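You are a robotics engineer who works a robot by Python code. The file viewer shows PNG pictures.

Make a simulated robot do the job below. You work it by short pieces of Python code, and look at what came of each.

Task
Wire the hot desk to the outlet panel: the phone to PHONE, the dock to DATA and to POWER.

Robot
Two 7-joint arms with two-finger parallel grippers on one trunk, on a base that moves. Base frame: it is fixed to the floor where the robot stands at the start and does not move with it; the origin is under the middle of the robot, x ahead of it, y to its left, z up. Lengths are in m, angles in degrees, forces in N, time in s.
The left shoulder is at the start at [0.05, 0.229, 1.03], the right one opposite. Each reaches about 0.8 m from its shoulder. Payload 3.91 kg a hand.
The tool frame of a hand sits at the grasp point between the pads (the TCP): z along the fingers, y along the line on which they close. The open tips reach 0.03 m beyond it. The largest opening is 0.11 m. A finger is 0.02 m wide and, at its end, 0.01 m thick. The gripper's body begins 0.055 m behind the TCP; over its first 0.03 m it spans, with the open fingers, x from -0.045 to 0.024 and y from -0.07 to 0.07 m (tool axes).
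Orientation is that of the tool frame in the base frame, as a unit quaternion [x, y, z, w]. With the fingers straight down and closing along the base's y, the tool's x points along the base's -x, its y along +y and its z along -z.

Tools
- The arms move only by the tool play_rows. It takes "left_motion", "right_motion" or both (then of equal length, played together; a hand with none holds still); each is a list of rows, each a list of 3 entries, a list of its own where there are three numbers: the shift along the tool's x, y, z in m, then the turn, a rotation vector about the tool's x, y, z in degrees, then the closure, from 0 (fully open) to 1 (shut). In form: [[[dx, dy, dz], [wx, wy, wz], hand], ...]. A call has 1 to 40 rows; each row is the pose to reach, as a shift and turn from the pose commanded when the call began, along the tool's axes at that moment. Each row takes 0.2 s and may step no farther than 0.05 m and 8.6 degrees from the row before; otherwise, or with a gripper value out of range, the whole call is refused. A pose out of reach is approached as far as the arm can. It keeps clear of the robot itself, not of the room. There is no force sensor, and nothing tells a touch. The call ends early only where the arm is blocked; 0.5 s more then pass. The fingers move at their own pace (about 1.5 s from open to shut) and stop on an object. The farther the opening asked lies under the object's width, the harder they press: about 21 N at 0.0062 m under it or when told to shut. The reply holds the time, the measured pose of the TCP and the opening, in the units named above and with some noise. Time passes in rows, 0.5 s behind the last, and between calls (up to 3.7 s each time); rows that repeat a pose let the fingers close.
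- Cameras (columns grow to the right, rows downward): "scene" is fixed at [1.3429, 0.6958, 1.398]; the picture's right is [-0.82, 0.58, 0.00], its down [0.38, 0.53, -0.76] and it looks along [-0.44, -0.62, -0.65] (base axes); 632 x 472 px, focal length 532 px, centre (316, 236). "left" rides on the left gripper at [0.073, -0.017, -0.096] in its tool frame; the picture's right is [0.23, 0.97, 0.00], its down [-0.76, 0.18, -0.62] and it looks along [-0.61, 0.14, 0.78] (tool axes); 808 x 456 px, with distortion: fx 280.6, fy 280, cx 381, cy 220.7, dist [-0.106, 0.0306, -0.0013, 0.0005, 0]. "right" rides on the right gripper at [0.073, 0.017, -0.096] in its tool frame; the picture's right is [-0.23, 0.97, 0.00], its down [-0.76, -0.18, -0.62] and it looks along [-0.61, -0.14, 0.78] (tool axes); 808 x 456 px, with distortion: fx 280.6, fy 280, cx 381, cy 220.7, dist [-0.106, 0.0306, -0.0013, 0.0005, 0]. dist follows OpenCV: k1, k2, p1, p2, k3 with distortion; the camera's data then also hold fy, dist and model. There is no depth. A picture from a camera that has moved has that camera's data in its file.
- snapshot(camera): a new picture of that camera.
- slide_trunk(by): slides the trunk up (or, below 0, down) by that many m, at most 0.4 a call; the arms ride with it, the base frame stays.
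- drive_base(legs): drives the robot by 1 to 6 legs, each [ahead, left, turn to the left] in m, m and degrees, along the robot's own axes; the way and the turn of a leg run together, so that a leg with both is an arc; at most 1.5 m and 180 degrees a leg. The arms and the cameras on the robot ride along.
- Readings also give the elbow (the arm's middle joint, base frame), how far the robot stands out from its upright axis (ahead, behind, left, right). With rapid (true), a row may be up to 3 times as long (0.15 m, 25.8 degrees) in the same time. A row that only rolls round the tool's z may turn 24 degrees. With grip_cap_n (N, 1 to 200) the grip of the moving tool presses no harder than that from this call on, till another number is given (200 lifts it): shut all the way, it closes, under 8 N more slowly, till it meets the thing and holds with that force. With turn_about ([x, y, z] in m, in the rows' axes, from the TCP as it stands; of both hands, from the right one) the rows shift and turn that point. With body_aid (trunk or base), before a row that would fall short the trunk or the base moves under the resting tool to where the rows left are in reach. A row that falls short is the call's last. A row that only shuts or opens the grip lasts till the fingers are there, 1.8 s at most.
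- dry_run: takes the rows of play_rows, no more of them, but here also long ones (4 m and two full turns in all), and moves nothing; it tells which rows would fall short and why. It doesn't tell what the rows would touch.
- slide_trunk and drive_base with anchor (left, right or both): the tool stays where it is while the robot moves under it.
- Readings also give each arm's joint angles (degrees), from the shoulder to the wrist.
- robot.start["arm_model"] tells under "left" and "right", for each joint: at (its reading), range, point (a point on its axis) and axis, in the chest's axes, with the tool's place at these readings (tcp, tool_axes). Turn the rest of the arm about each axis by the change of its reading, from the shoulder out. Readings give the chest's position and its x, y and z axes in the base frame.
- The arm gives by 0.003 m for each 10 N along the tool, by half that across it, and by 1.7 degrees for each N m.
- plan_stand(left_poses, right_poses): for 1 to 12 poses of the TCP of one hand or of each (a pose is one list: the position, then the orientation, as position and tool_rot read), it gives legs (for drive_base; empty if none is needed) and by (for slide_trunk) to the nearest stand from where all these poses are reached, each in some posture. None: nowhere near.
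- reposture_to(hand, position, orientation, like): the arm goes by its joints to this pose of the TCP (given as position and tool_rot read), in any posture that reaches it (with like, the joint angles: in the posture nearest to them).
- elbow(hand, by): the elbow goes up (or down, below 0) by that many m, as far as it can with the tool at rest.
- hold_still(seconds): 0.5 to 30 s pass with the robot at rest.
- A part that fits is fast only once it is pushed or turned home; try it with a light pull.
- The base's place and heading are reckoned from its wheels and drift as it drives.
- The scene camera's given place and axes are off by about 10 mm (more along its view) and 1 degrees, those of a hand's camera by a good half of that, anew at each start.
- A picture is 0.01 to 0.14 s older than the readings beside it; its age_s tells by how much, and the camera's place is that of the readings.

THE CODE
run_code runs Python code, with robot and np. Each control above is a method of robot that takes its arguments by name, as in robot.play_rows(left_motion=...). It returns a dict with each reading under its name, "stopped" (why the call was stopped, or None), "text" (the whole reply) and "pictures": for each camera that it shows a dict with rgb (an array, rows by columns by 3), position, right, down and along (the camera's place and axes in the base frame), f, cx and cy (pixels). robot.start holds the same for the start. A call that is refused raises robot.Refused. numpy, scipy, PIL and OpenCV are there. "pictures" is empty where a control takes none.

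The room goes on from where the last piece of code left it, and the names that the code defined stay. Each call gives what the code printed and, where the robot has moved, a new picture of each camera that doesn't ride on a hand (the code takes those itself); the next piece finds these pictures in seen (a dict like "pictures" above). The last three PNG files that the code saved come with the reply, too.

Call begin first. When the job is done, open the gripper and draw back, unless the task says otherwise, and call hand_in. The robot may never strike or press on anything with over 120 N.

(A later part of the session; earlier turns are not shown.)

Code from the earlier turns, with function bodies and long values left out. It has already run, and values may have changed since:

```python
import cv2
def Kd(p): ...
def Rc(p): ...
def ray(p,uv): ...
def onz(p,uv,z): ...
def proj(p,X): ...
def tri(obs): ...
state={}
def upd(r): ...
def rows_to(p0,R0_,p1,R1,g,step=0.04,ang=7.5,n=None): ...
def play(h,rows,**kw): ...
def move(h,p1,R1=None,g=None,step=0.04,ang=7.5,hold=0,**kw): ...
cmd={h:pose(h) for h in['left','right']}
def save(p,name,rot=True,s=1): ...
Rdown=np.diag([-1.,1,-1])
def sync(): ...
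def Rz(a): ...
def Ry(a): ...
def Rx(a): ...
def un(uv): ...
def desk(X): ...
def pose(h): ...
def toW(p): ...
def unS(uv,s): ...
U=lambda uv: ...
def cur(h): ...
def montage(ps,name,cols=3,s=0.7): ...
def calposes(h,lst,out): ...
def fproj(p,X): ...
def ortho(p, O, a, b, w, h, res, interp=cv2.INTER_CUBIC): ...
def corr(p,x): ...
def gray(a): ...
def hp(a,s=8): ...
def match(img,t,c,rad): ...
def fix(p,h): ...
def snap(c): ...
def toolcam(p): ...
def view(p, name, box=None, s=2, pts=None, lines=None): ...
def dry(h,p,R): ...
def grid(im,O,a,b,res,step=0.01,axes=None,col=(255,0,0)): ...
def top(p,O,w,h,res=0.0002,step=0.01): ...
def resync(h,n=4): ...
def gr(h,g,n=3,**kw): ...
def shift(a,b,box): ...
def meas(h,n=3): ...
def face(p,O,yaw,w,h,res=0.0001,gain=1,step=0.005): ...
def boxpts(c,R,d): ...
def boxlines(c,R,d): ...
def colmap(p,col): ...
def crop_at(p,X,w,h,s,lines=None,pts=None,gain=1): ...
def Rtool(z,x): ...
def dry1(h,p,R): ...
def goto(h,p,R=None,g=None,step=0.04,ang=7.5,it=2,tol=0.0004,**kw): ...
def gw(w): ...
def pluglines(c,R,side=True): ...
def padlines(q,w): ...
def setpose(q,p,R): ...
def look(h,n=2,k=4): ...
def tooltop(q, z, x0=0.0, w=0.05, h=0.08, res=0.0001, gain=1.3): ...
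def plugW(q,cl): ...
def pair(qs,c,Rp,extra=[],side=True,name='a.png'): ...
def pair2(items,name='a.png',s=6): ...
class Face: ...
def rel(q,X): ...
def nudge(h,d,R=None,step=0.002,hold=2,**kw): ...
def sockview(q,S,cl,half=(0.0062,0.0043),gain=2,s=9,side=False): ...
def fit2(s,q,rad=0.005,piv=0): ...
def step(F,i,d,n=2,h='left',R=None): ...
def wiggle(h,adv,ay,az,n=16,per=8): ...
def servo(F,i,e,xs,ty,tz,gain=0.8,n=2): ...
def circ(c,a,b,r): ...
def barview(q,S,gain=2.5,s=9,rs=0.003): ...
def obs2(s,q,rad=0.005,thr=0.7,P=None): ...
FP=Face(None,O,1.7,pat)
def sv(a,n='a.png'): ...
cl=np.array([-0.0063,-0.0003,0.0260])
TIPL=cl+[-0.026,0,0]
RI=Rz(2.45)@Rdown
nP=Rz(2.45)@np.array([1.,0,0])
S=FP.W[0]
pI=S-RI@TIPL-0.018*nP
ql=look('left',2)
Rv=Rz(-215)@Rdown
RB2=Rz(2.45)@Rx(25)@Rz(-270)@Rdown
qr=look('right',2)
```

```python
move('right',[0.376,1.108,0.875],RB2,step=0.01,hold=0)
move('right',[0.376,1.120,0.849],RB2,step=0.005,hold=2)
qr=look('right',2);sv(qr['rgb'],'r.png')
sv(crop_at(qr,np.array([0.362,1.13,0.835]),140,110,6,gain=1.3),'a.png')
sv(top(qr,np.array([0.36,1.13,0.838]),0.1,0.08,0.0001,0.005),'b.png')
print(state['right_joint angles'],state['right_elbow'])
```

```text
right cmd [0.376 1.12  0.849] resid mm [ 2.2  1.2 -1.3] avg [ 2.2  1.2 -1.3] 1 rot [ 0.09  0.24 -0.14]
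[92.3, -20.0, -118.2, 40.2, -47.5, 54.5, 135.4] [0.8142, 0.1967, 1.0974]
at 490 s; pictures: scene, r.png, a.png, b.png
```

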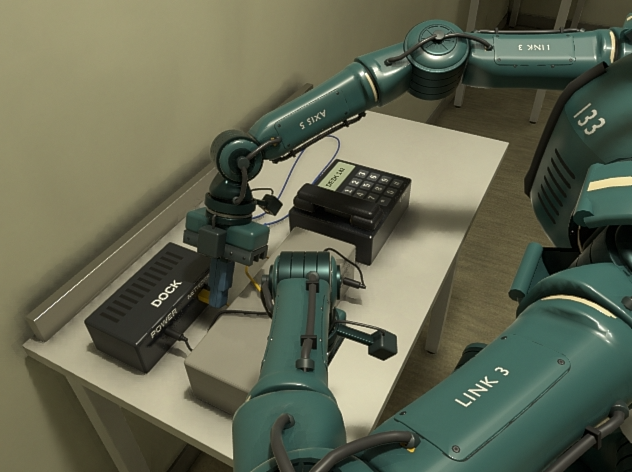

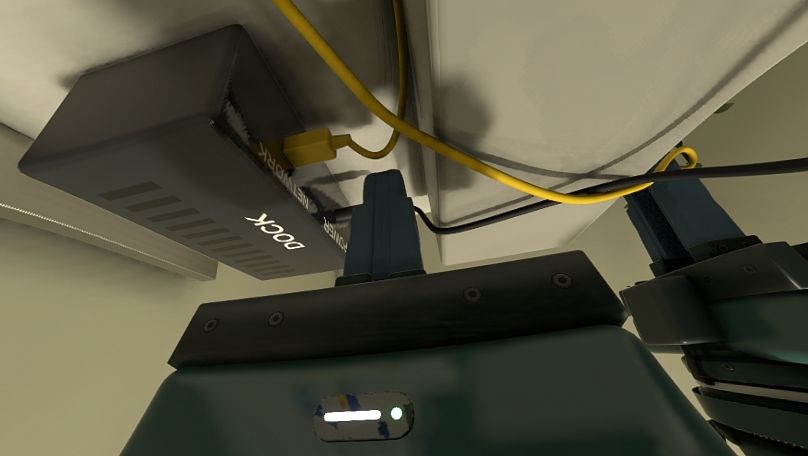

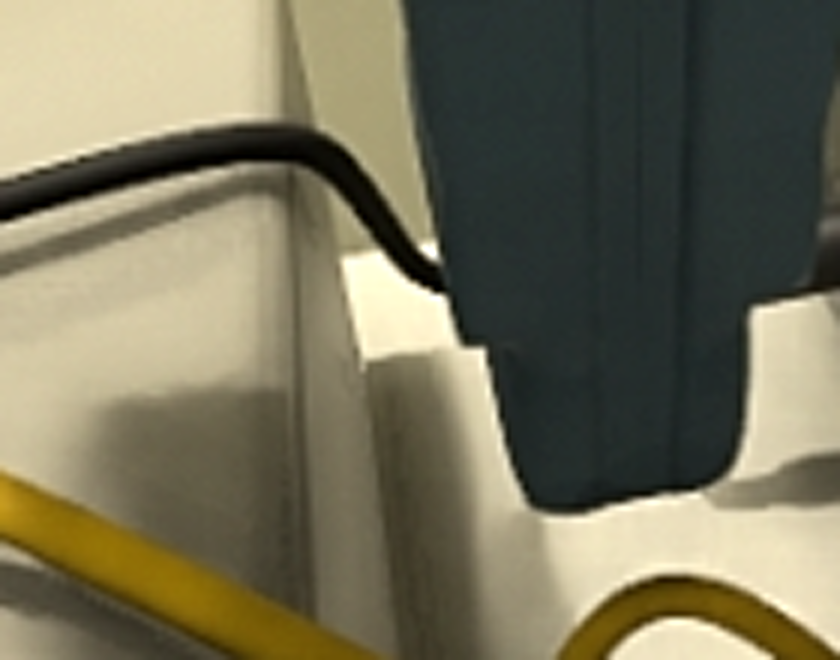

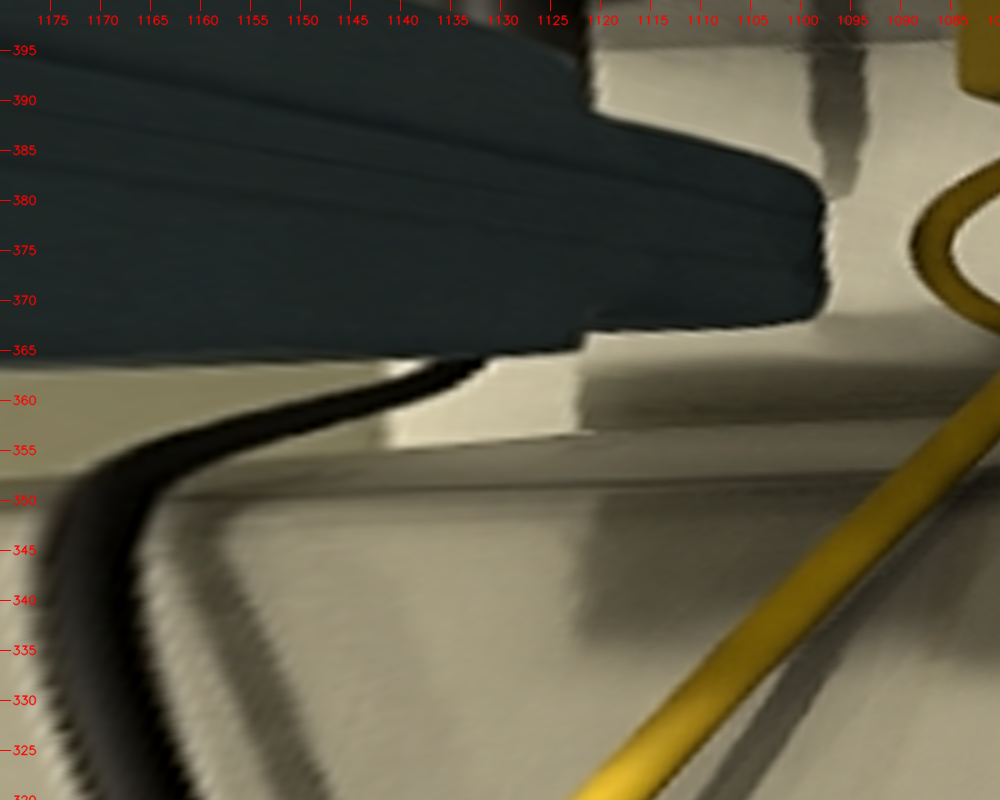

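```python
l0=look('left',2)
move('right',cmd['right'][0]-0.012*nP,RB2,step=0.003,hold=2)
qr=look('right',2,k=1)
sv(top(qr,np.array([0.36,1.13,0.838]),0.1,0.08,0.0001,0.005),'b.png')
l1=look('left',2)
print(shift(l0,l1,(30,205,150,262)))
```

```text
left cmd [0.1883 1.1926 0.8269] resid mm [-0.1  0.  -0.5] avg [-0.1  0.  -0.5] 1 rot [ 0.09 -0.03  0.1 ]
right cmd [0.364  1.1195 0.849 ] resid mm [ 1.3  0.2 -0.5] avg [ 1.3  0.2 -0.5] 1 rot [-0.04  0.24 -0.19]
left cmd [0.1883 1.1926 0.8269] resid mm [-0.1  0.1 -0.5] avg [-0.1  0.1 -0.5] 1 rot [ 0.09 -0.02  0.11]
(array([-0.0777, -0.0124], dtype=float32), 0.961)
at 491 s; pictures: scene, b.png
```

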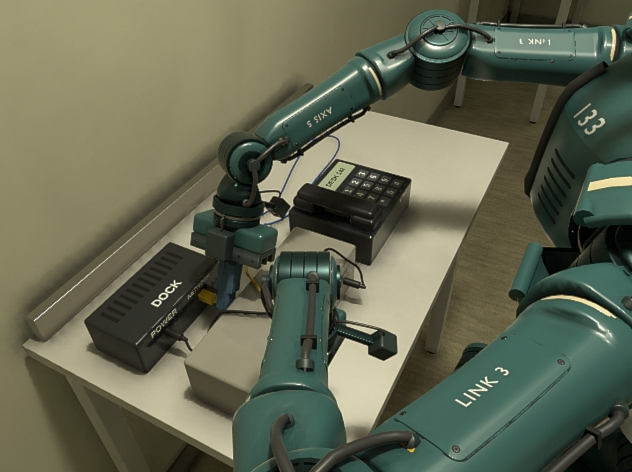

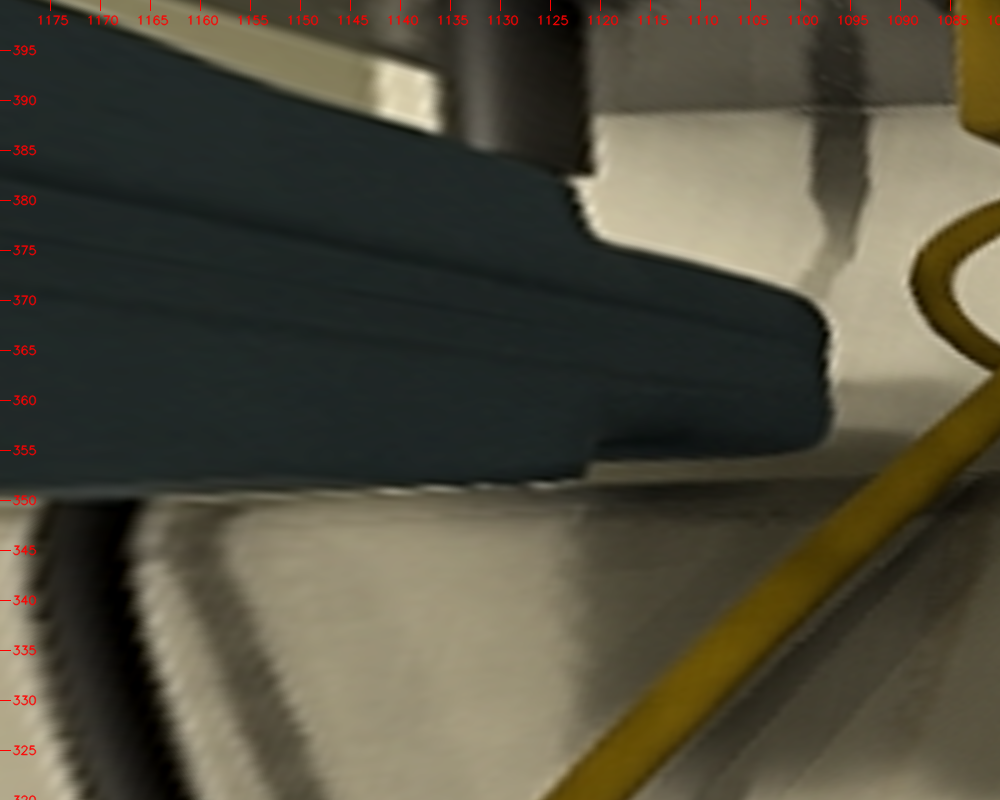

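```python
move('right',cmd['right'][0]-0.0013*nP,RB2,step=0.003,hold=2)
l2=look('left',3)
print(shift(l1,l2,(30,205,150,262)))
im=l2['rgb'].copy();uv=fproj(l2,FP.W)
im=cv2.resize(im[150:330,0:460],None,fx=3,fy=3,interpolation=cv2.INTER_CUBIC)
for i,(u,v) in enumerate(uv):
    cv2.circle(im,(int(u*3+1),int((v-150)*3+1)),3,(255,0,0),-1);cv2.putText(im,str(i),(int(u*3+5),int((v-150)*3)),0,0.6,(255,0,0),1)
sv(im,'a.png')
```

```text
left cmd [0.1883 1.1926 0.8269] resid mm [-0.1  0.  -0.5] avg [-0.1  0.  -0.5] 1 rot [ 0.09 -0.02  0.1 ]
(array([0.0078, 0.0187], dtype=float32), 0.996)
at 492 s; pictures: scene, a.png
```

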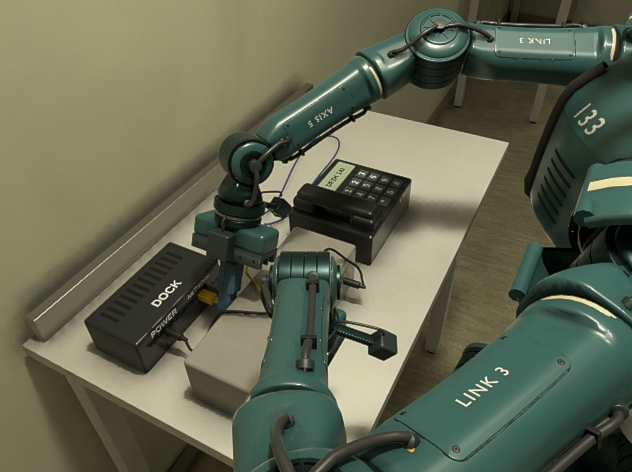

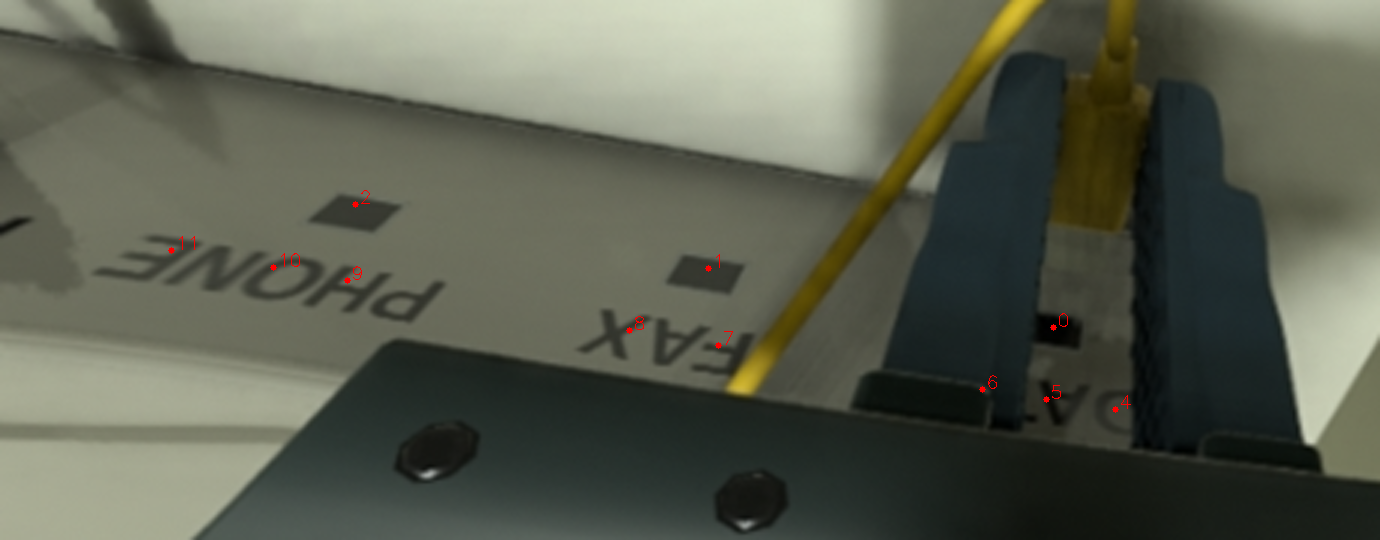

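```python
FP.skip=(0,3,4,5,6,7,12,13,14)
q=fit2(FP,l2,rad=0.008,piv=0)
e=rel(q,FP.W[0])-TIPL;print(e*1000)
def sockview2(q,S,cl,yaw,half=(0.0062,0.0043),gain=2,s=9,w=70,h=80):
    c,Rp=plugW(q,cl);a=Rz(yaw)@np.array([0,1.,0]);b=np.array([0,0,1.])
    ls=[np.array([S+i*half[0]*a+j*half[1]*b for i,j in((1,1),(1,-1),(-1,-1),(-1,1),(1,1))])]
    ls+=boxlines(c+Rp@[0.0195,0,0],Rp,(0.013,0.0117,0.008))
    X=(c+Rp@[0.022,0,0]+S)/2
    return np.hstack([crop_at(q,X,w,h,s,gain=gain),crop_at(q,X,w,h,s,ls,gain=gain)])
sv(sockview2(q,FP.W[0],cl,1.75),'a.png')
print(FP.W[0]-FP.W[3], np.degrees(np.arctan2(-(FP.W[0]-FP.W[3])[0],(FP.W[0]-FP.W[3])[1])))
```

```text
fit2 [1, 2, 8, 9, 10, 11] rms 0.10 object shift mm [ 1.15 -0.74 -0.42] object yaw 0.52
[-19.2081  -1.0421  -0.0538]
[-0.0065  0.2102  0.0004] 1.7620880741948557
at 492 s; pictures: a.png
```

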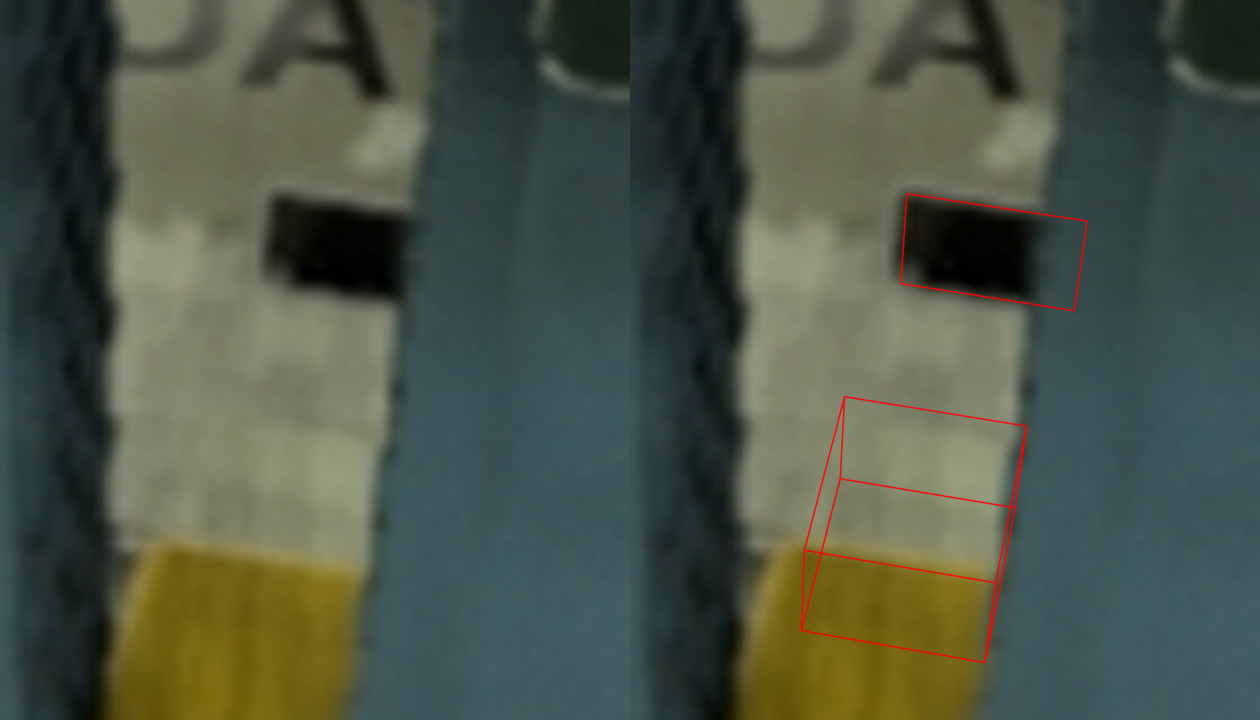

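```python
RI=Rz(2.25)@Rdown
q,e=step(FP,0,[-0.008,e[1],0.0],R=RI)
q,e=servo(FP,0,e,[-0.006,-0.003,-0.001],0.0,0.0001)
sv(sockview2(q,FP.W[0],cl,1.75),'a.png')
sv(q['rgb'],'l.png')
```

```text
left cmd [0.1963 1.1919 0.8269] resid mm [ 0.5 -0.1 -0.5] avg [ 0.2 -0.  -0.5] 2 rot [0.1  0.08 0.27]
 fit2 [1, 2, 8, 9, 10, 11] rms 0.10 object shift mm [ 0.92 -1.11 -0.57] object yaw 0.47
   socket - tip (tool) mm [-10.69  -0.24   0.05]
left cmd [0.201  1.1919 0.8269] resid mm [ 0.2  0.6 -0.2] avg [ 0.2  0.2 -0.4] 3 rot [0.08 0.06 0.3 ]
 fit2 [1, 2, 8, 9, 10, 11] rms 0.13 object shift mm [ 1.16 -0.73 -1.22] object yaw 0.56
   socket - tip (tool) mm [-6.25  0.13  0.85]
left cmd [0.2042 1.1921 0.8263] resid mm [ 0.3 -1.7 -0.3] avg [ 0.2 -0.3 -0.4] 4 rot [0.07 0.16 0.28]
 fit2 [1, 2, 8, 9, 10, 11] rms 0.15 object shift mm [ 0.94 -0.46 -0.75] object yaw 0.59
   socket - tip (tool) mm [-2.83  0.79 -0.25]
left cmd [0.206  1.1928 0.8266] resid mm [0.6 0.  0.3] avg [ 0.4 -0.3 -0.2] 4 rot [0.2  0.15 0.19]
 fit2 [1, 2, 8, 9, 10, 11] rms 0.14 object shift mm [ 1.25 -0.95 -0.37] object yaw 0.46
   socket - tip (tool) mm [-1.11 -0.27 -0.13]
at 496 s; pictures: scene, a.png, l.png
```

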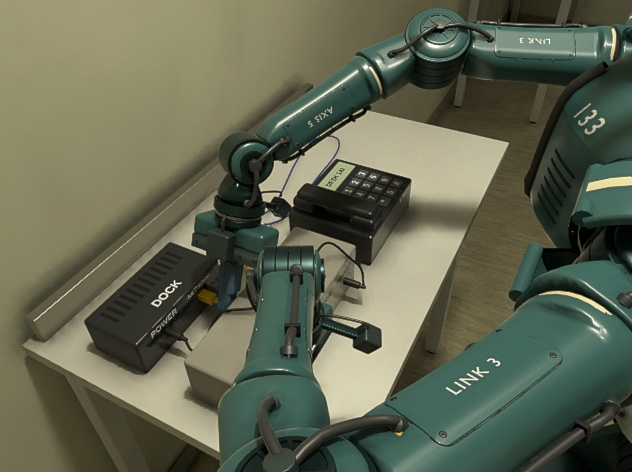

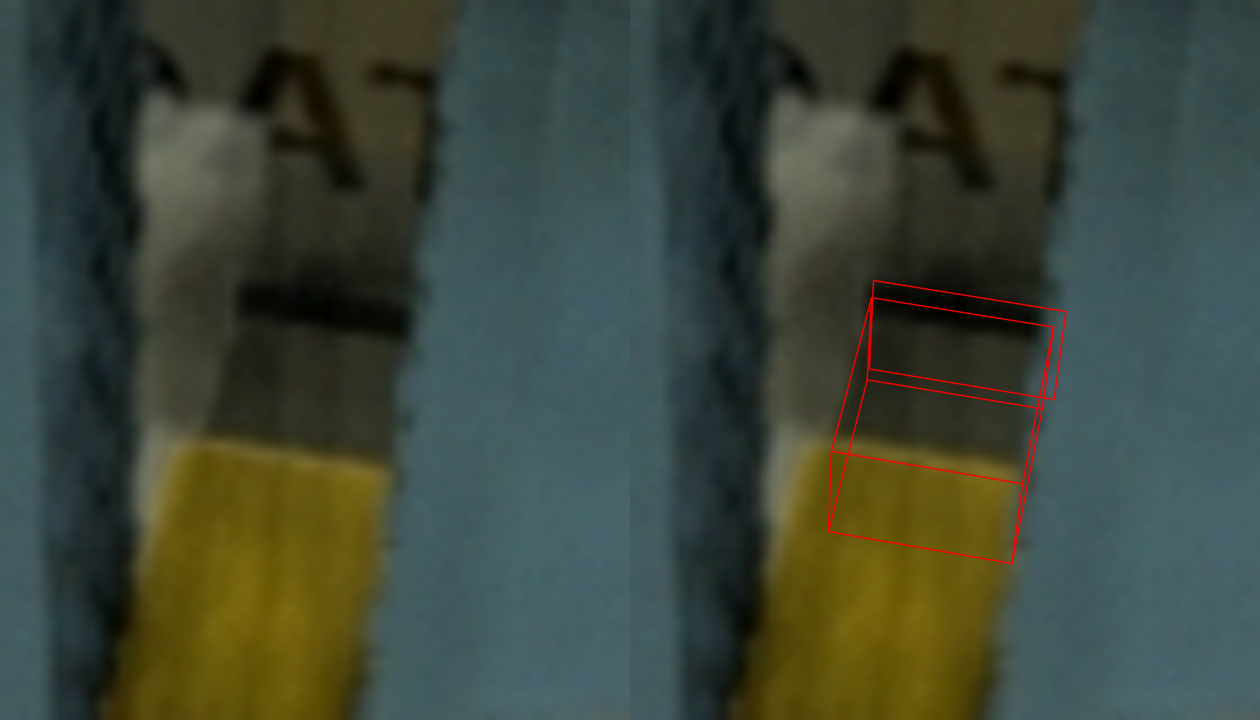

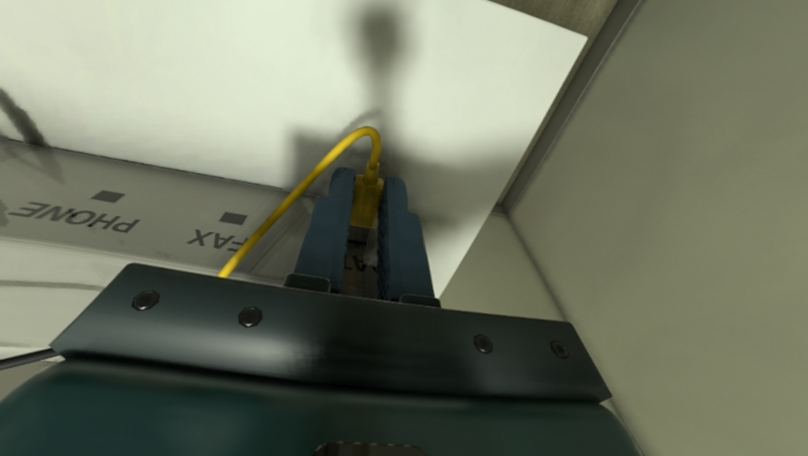

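```python
import io,contextlib
def pushlog(F,i,e,n,dx=0.0015,maxlag=0.0045,first=None):
    x0=e[0];tot=0;q=None
    for k in range(n):
        d=np.array([-dx,0,0.])
        if k==0 and first is not None: d[1:]=first
        with contextlib.redirect_stdout(io.StringIO()) as f:
            q,e=step(F,i,d)
        tot+=dx
        lag=tot-(e[0]-x0)
        res=cmd['left'][1].T@(q['raw'][0]-cmd['left'][0])
        print('cmd %.1f'%(tot*1000),'e',np.round(e*1000,2),'lost %.1f'%(lag*1000),'res(tool)',np.round(res*1000,1),'w',state['left_grip_width'],[l for l in f.getvalue().splitlines() if 'fit2' in l][0][-60:])
        if lag>maxlag: break
    return q,e
e0=e.copy();pstart=cmd['left'][0].copy()
q,e=pushlog(FP,0,e,6,first=[-0.0001,-0.0001],maxlag=0.0035)
sv(sockview2(q,FP.W[0],cl,1.75),'a.png')
```

```text
cmd 1.5 e [ 0.53 -0.14  0.06] lost -0.1 res(tool) [0.4 0.  1.7] w 0.0141 rms 0.12 object shift mm [ 1.04 -0.75 -0.63] object yaw 0.55
cmd 3.0 e [1.92 0.19 0.15] lost -0.0 res(tool) [ 0.3  0.4 -1.2] w 0.0141 rms 0.15 object shift mm [ 1.08 -0.65 -0.63] object yaw 0.59
cmd 4.5 e [ 2.37 -0.15  0.31] lost 1.0 res(tool) [ 0.  -0.6 -0.2] w 0.0141 rms 0.15 object shift mm [ 1.99 -0.7  -0.77] object yaw 0.49
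cmd 6.0 e [ 2.98 -0.09  0.18] lost 1.9 res(tool) [ 1.1 -0.6 -0.2] w 0.0141 rms 0.17 object shift mm [ 2.38 -0.85 -0.74] object yaw 0.52
cmd 7.5 e [ 3.62 -0.42  0.18] lost 2.8 res(tool) [ 1.3  0.1 -0.1] w 0.0141 rms 0.21 object shift mm [ 2.76 -1.42 -0.46] object yaw 0.37
cmd 9.0 e [ 6.02 -0.44  0.42] lost 1.9 res(tool) [ 2.3  0.1 -0.1] w 0.0141 rms 0.18 object shift mm [ 1.44 -1.32 -0.67] object yaw 0.37
at 500 s; pictures: scene, a.png
```

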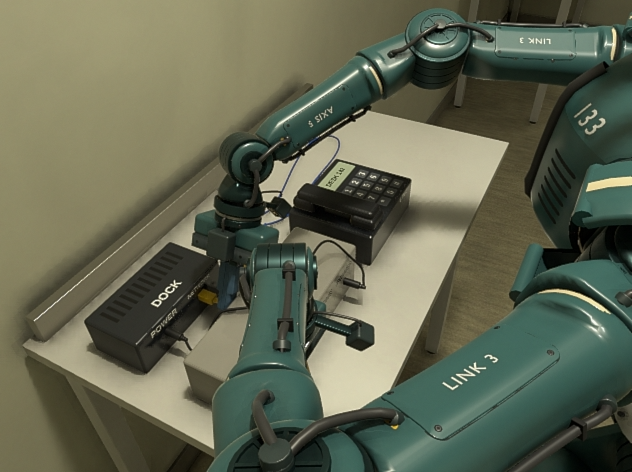

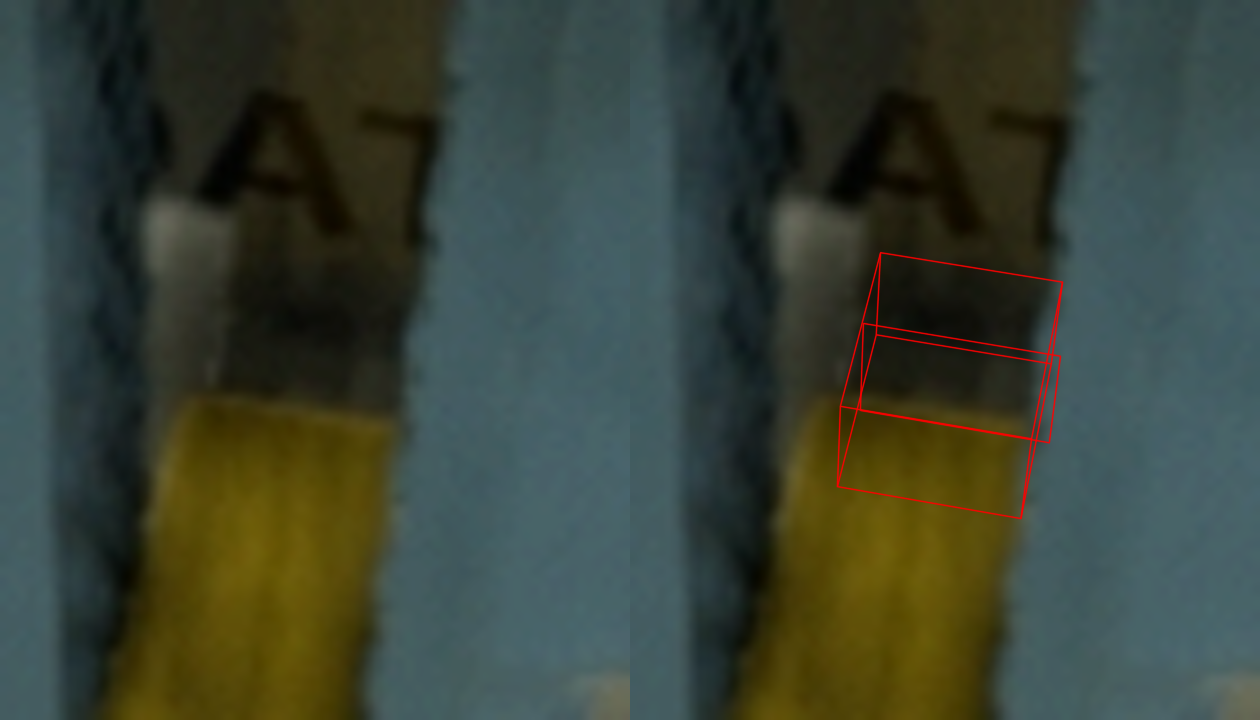

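```python
q,e=pushlog(FP,0,e,7,first=[-0.0002,0.0001],maxlag=0.0028)
sv(sockview2(q,FP.W[0],cl,1.75),'a.png')
```

```text
cmd 1.5 e [ 6.25 -0.38  0.29] lost 1.3 res(tool) [ 2.  -0.3 -1. ] w 0.0141 rms 0.19 object shift mm [ 2.3  -1.16 -0.52] object yaw 0.25
cmd 3.0 e [ 6.45 -0.3   0.31] lost 2.6 res(tool) [1.7 0.6 0.6] w 0.0141 ms 0.19 object shift mm [ 3.6  -0.79 -0.61] object yaw -0.29
cmd 4.5 e [ 6.81 -0.09  0.22] lost 3.7 res(tool) [ 2.   0.4 -0.2] w 0.0141 ms 0.19 object shift mm [ 4.56 -0.14 -0.54] object yaw -0.69
at 502 s; pictures: scene, a.png
```

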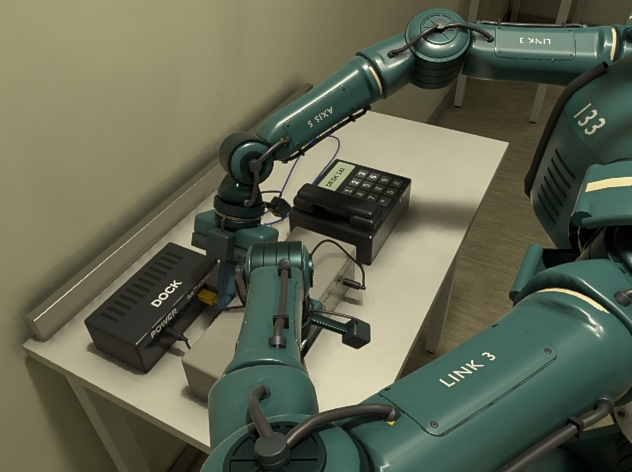

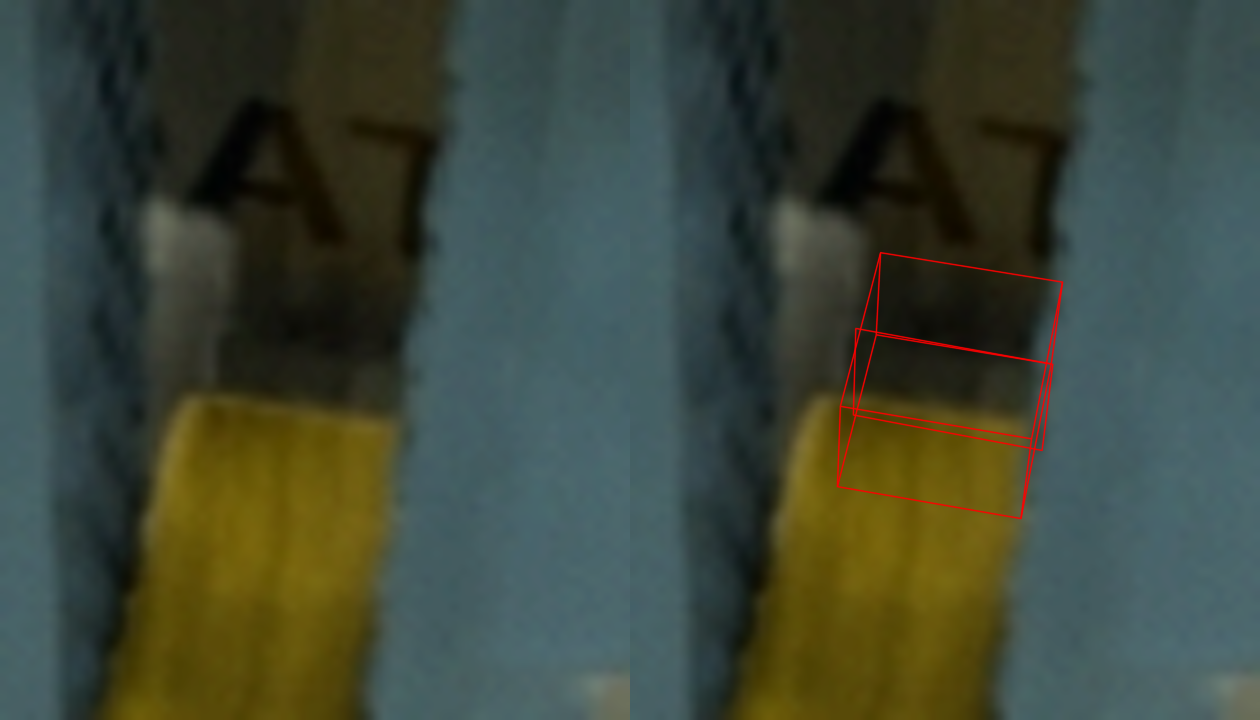

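```python
def yaw_about(h,dyaw,pt_tool,extra=(0,0,0)):
    p,R=cmd[h];P=p+R@np.array(pt_tool);R2=Rz(dyaw)@R
    return move(h,P-R2@np.array(pt_tool)+R2@np.array(extra,float),R2,step=0.002,hold=1)
yaw_about('left',-1.2,TIPL+[0.005,0,0])
move('right',cmd['right'][0]-0.0025*nP,step=0.0015,hold=2)
q,e=step(FP,0,[0,0,0])
print('right res',(pose('right')[0]-cmd['right'][0])*1000)
q,e=pushlog(FP,0,e,4,maxlag=0.002)
print('right res',(pose('right')[0]-cmd['right'][0])*1000)
sv(sockview2(q,FP.W[0],cl,1.75),'a.png')
```

```text
left cmd [0.2195 1.1936 0.8266] resid mm [-2.3  1.4 -0.5] avg [-1.9  0.7 -0. ] 4 rot [0.51 0.27 0.37]
 fit2 [1, 2, 8, 9, 10, 11] rms 0.17 object shift mm [ 4.45  0.27 -0.69] object yaw -0.73
   socket - tip (tool) mm [ 6.89 -0.16  0.28]
right res [ 4.5437 -0.1713 -1.6   ]
cmd 1.5 e [7.62 0.09 0.07] lost 0.8 res(tool) [ 2.   0.6 -0.4] w 0.0141 ms 0.21 object shift mm [ 5.14  0.55 -0.52] object yaw -0.67
cmd 3.0 e [7.77 0.1  0.08] lost 2.1 res(tool) [ 3.3  0.5 -0.3] w 0.0141 ms 0.21 object shift mm [ 5.98  0.74 -0.42] object yaw -0.68
right res [ 4.5437 -0.1713 -1.5   ]
at 506 s; pictures: scene, a.png
```

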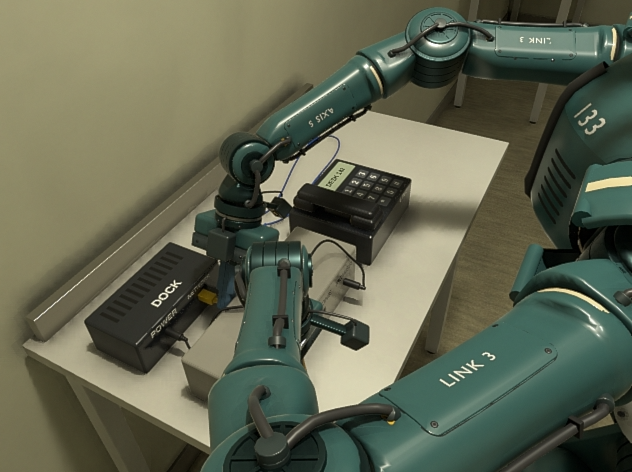

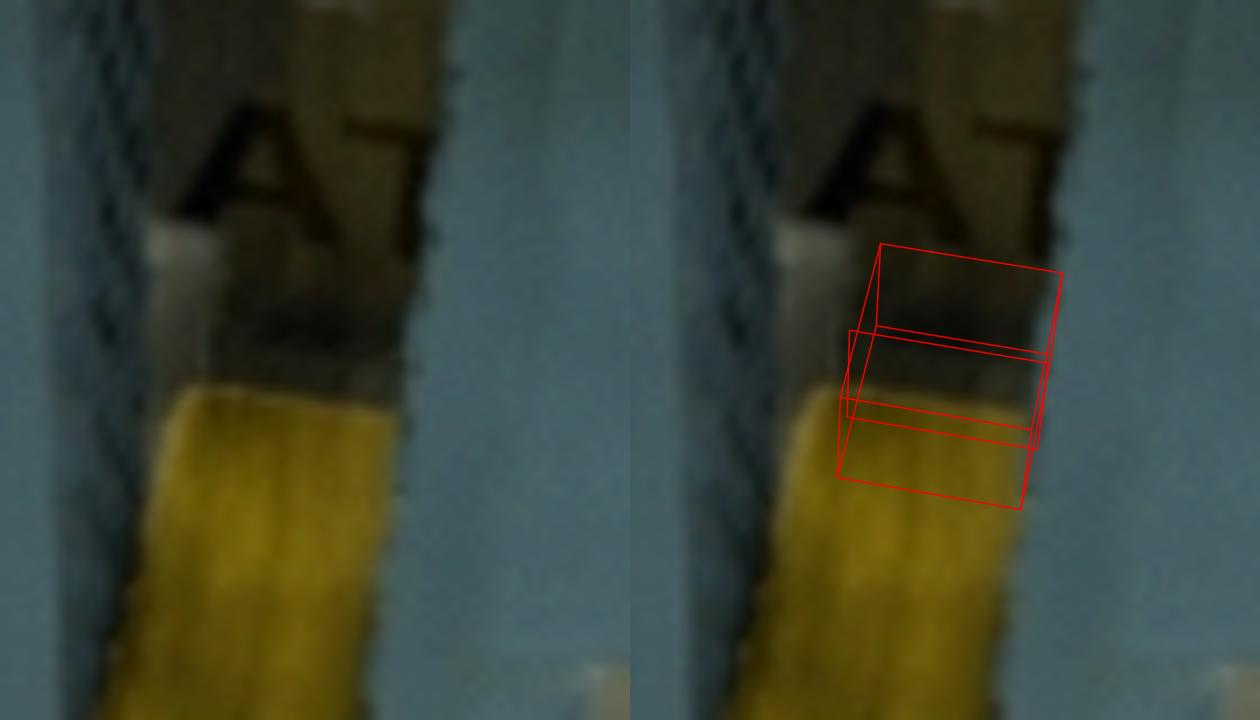

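```python
move('right',cmd['right'][0]-0.001*nP,step=0.0015,hold=2)
q,e=step(FP,0,[0,0,0])
q,e=pushlog(FP,0,e,3,dx=0.0012,maxlag=0.002)
print('right res',(pose('right')[0]-cmd['right'][0])*1000)
sv(sockview2(q,FP.W[0],cl,1.75),'a.png')
```

```text
left cmd [0.2225 1.1937 0.8266] resid mm [-3.2  0.7  0.3] avg [-2.4  0.9  0.1] 4 rot [0.4  0.38 0.33]
 fit2 [1, 2, 8, 9, 10] rms 0.21 object shift mm [ 5.88  0.77 -0.4 ] object yaw -0.68
   socket - tip (tool) mm [7.87 0.14 0.05]
cmd 1.2 e [8.1  0.1  0.17] lost 1.0 res(tool) [ 4.3 -0.9 -0.1] w 0.0141 ms 0.21 object shift mm [ 6.12  0.44 -0.69] object yaw -0.70
cmd 2.4 e [8.68 0.07 0.17] lost 1.6 res(tool) [ 4.4  0.2 -0.7] w 0.0141 ms 0.20 object shift mm [ 6.32  0.2  -0.35] object yaw -0.80
cmd 3.6 e [11.17  0.1   0.33] lost 0.3 res(tool) [ 1.6  0.3 -0.5] w 0.0141 ms 0.19 object shift mm [ 4.96  0.24 -0.6 ] object yaw -0.82
right res [ 5.7615 -0.357  -1.5   ]
at 509 s; pictures: scene, a.png
```

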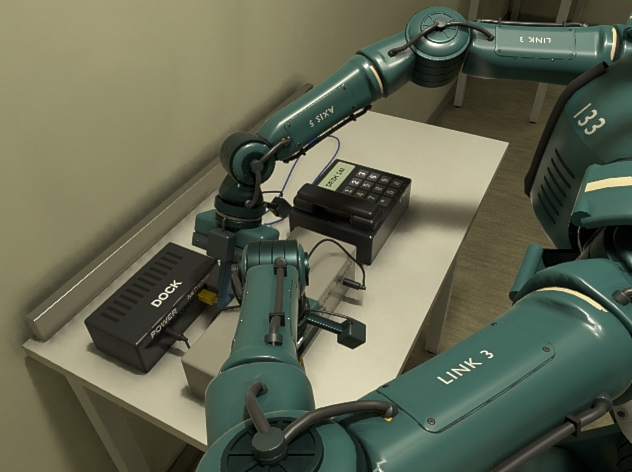

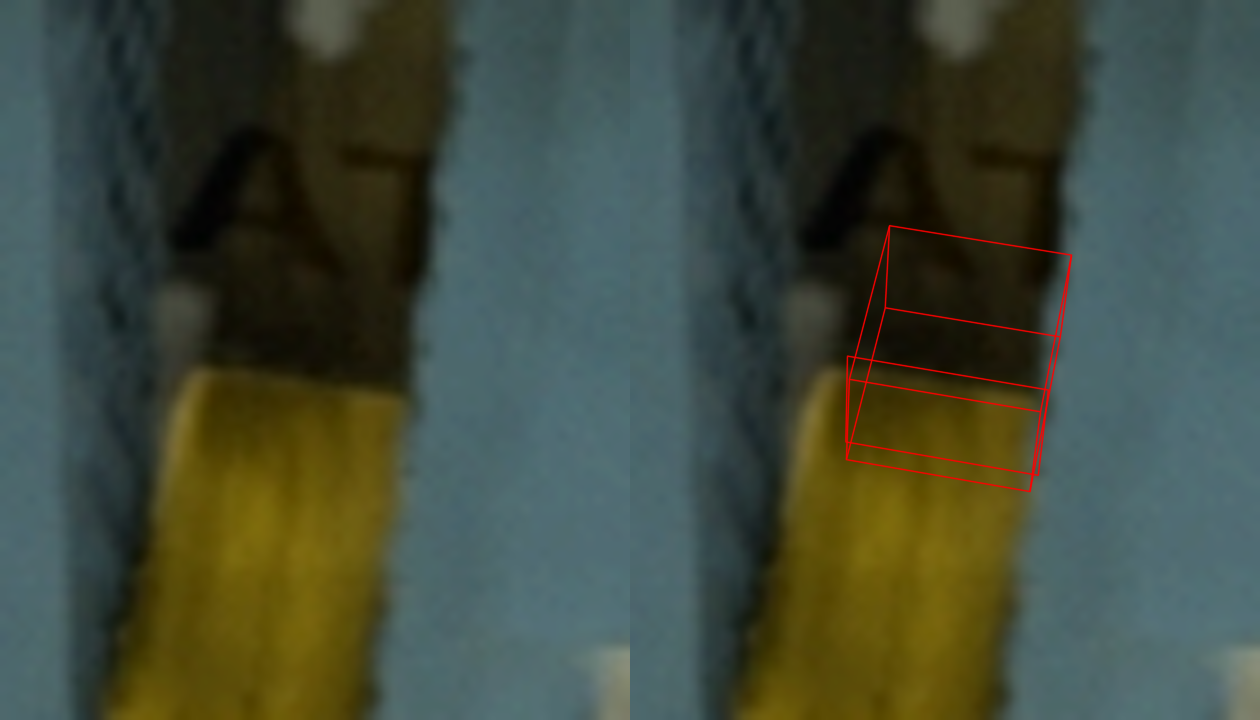

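```python
q,e=pushlog(FP,0,e,4,dx=0.0012,maxlag=0.0022)
print('right res',(pose('right')[0]-cmd['right'][0])*1000)
sv(sockview2(q,FP.W[0],cl,1.75),'a.png')
```

```text
cmd 1.2 e [12.24  0.04  0.36] lost 0.1 res(tool) [ 3.1  0.2 -0.7] w 0.0141 ms 0.17 object shift mm [ 5.08  0.07 -0.67] object yaw -0.83
cmd 2.4 e [12.51  0.02  0.38] lost 1.1 res(tool) [ 4.   0.3 -0.7] w 0.0141 ms 0.18 object shift mm [ 6.1   0.3  -0.61] object yaw -0.84
cmd 3.6 e [12.68  0.13  0.17] lost 2.1 res(tool) [ 3.8  1.3 -0.6] w 0.0141 ms 0.19 object shift mm [ 7.22  0.42 -0.55] object yaw -1.30
cmd 4.8 e [12.67  0.15  0.17] lost 3.3 res(tool) [ 4.6  1.3 -0.5] w 0.0141 ms 0.19 object shift mm [ 7.84  0.48 -0.49] object yaw -1.43
right res [ 6.0591 -1.0791 -0.9   ]
at 512 s; pictures: scene, a.png
```

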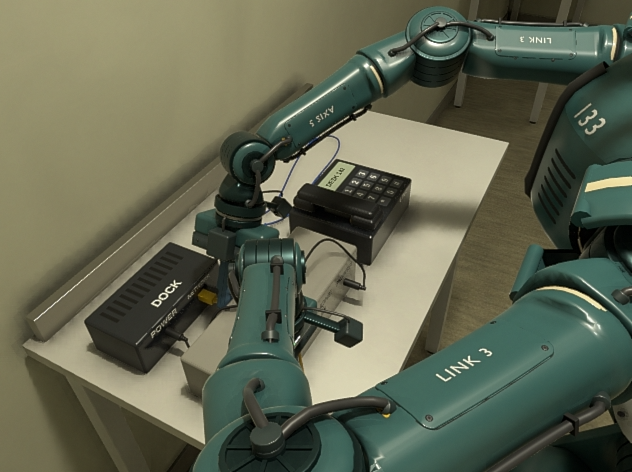

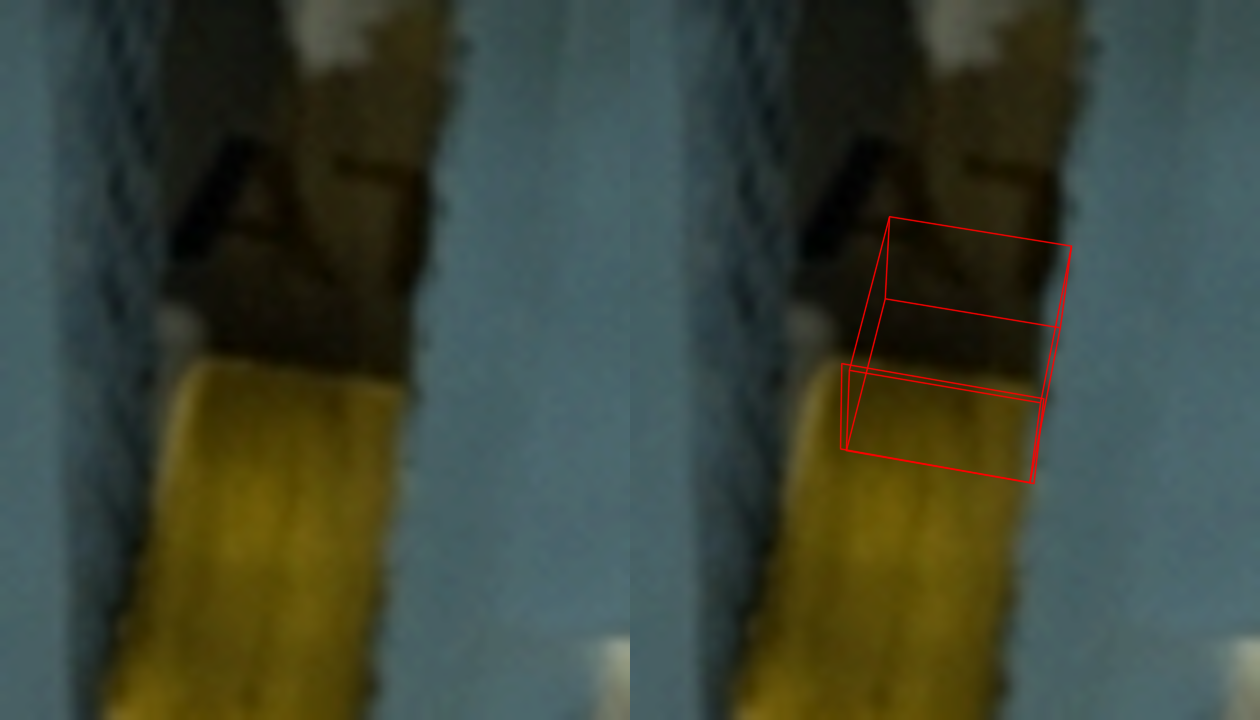

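```python
nudge('left',[0.002,0,0],hold=0)
move('right',cmd['right'][0]+0.003*nP,step=0.0015,hold=0)
nudge('left',[0.0025,0,0],hold=0)
move('right',cmd['right'][0]+0.011*nP,step=0.003,hold=0)
q,e=step(FP,0,[0.0005,0,0])
for k in range(2):
    q,e=step(FP,0,[0.0015,0,0])
print(cmd['left'][1].T@(q['raw'][0]-cmd['left'][0])*1000)
```

```text
left cmd [0.2259 1.1937 0.8266] resid mm [-0.1  0.5 -0.5] avg [-3.1  0.6 -0. ] 4 rot [ 0.55 -0.11  0.27]
 fit2 [1, 2, 8, 9, 10] rms 0.16 object shift mm [ 3.92  0.53 -0.25] object yaw -1.32
   socket - tip (tool) mm [12.73  0.22  0.04]
left cmd [0.2244 1.1937 0.8266] resid mm [ 0.9  0.5 -0.9] avg [-1.9  0.6 -0.3] 4 rot [ 0.5  -0.33  0.16]
 fit2 [1, 2, 8, 9, 10] rms 0.17 object shift mm [ 3.77  0.4  -0.46] object yaw -1.42
   socket - tip (tool) mm [12.71  0.2   0.05]
left cmd [0.2229 1.1937 0.8266] resid mm [ 1.8  0.9 -0.9] avg [-0.5  0.6 -0.5] 4 rot [ 0.41 -0.6   0.23]
 fit2 [1, 2, 8, 9, 10] rms 0.18 object shift mm [ 3.8   0.47 -0.48] object yaw -1.34
   socket - tip (tool) mm [12.72  0.24 -0.09]
[-0.6645  0.5189  0.7781]
at 517 s; pictures: scene
```

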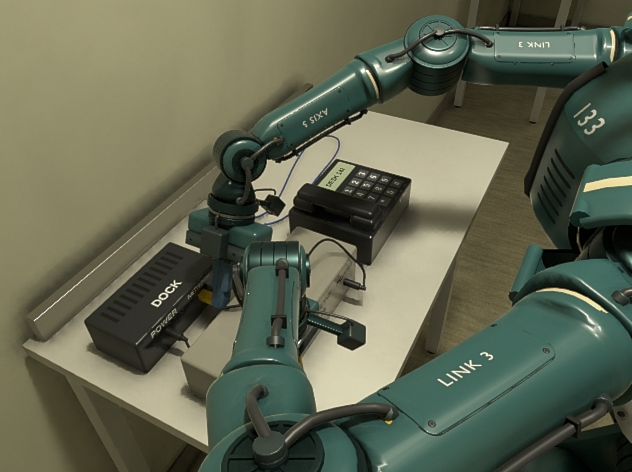

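```python
q,e=step(FP,0,[-0.004,0,0])
nudge('left',[0.001,0,0],hold=0)
gr('left',gw(0.026),3)
p=cmd['right'][0];move('right',p-0.09*RB2[:,2],step=0.01)
ql=look('left',2);sv(ql['rgb'],'l0.png')
p=cmd['left'][0];move('left',p+[-0.002,0,0.05],step=0.008)
move('left',p+[-0.02,0,0.10],step=0.02,hold=1)
ql=look('left',2);sv(ql['rgb'],'l.png')
qr=look('right',2);sv(qr['rgb'],'r.png')
```

```text
left cmd [0.2269 1.1938 0.8266] resid mm [-0.4  0.6 -0.6] avg [ 0.6  0.6 -0.7] 4 rot [ 0.39 -0.04  0.26]
 fit2 [2, 8, 9, 10] rms 0.25 object shift mm [ 8.89  0.51 -0.8 ] object yaw -1.45
   socket - tip (tool) mm [12.4   0.22 -0.17]
width 0.0261
left cmd [0.2259 1.1937 0.8266] resid mm [ 0.5 -1.8 -1.2] avg [ 0.7  0.  -0.9] 4 rot [0.21 0.   0.03]
left cmd [0.2059 1.1937 0.9266] resid mm [ 0.7  0.8 -1.1] avg [ 0.7  0.8 -1.1] 1 rot [ 0.13 -0.2  -0.06]
right cmd [0.3748 1.0819 0.9306] resid mm [ 1.5  2.3 -0.6] avg [ 1.6  1.  -0.7] 2 rot [ 0.13  0.2  -0.18]
at 524 s; pictures: scene, l0.png, l.png, r.png
```

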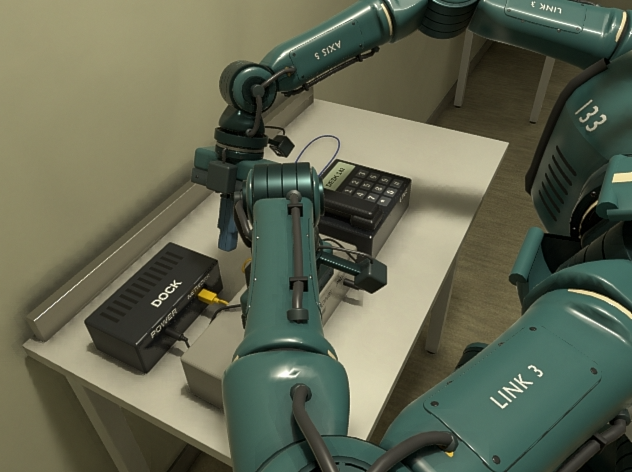

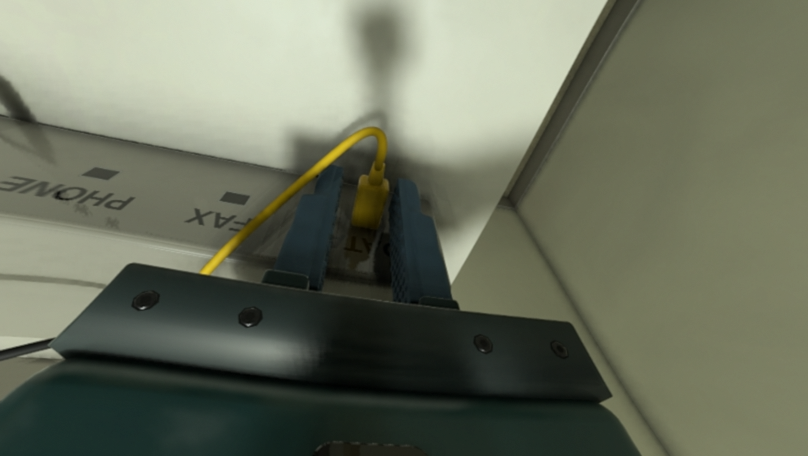

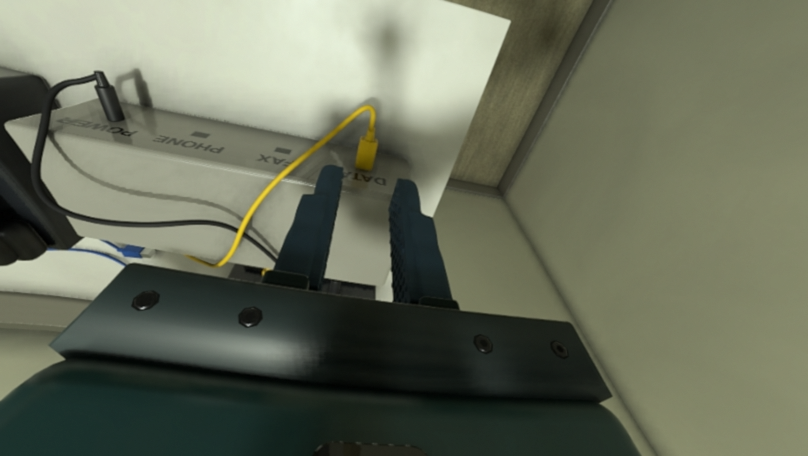

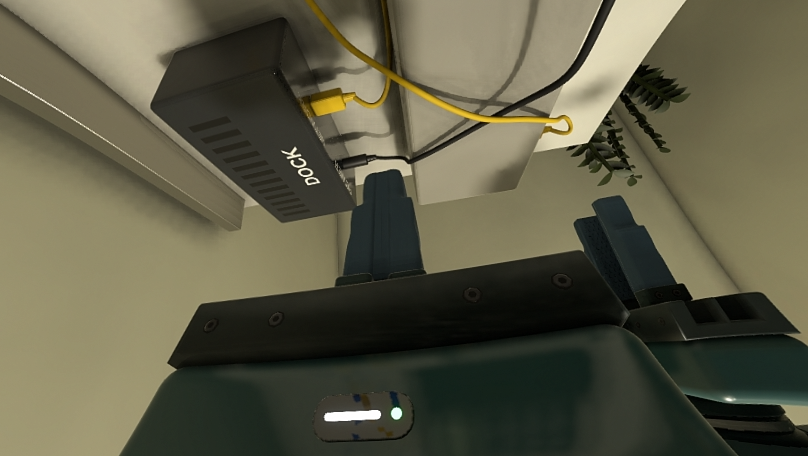

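```python
print(state['robot x, y, heading'],state['stands out'],state['chest position'])
move('left',[0.25,1.15,1.02],Rz(10)@Rdown,step=0.03)
move('right',[0.36,0.98,1.03],Rz(-240)@Rdown,step=0.03)
move('right',[0.28,0.62,1.08],Rz(-170)@Rdown,g=gw(0.03),step=0.03,hold=2)
qr=look('right',2);sv(qr['rgb'],'r.png')
sv(top(qr,np.array([-0.15,0.5,0.0]),1.8,1.4,0.002,0.1),'a.png')
```

```text
[0.7522, 0.5431, -62.2] [0.565, 0.295, 0.583, 0.295] [0.7506, 0.542, 1.0985]
right cmd [0.28 0.62 1.08] resid mm [0.3 0.9 0.7] avg [0.3 0.9 0.7] 1 rot [ 0.21  0.56 -0.32]
at 530 s; pictures: scene, r.png, a.png
```

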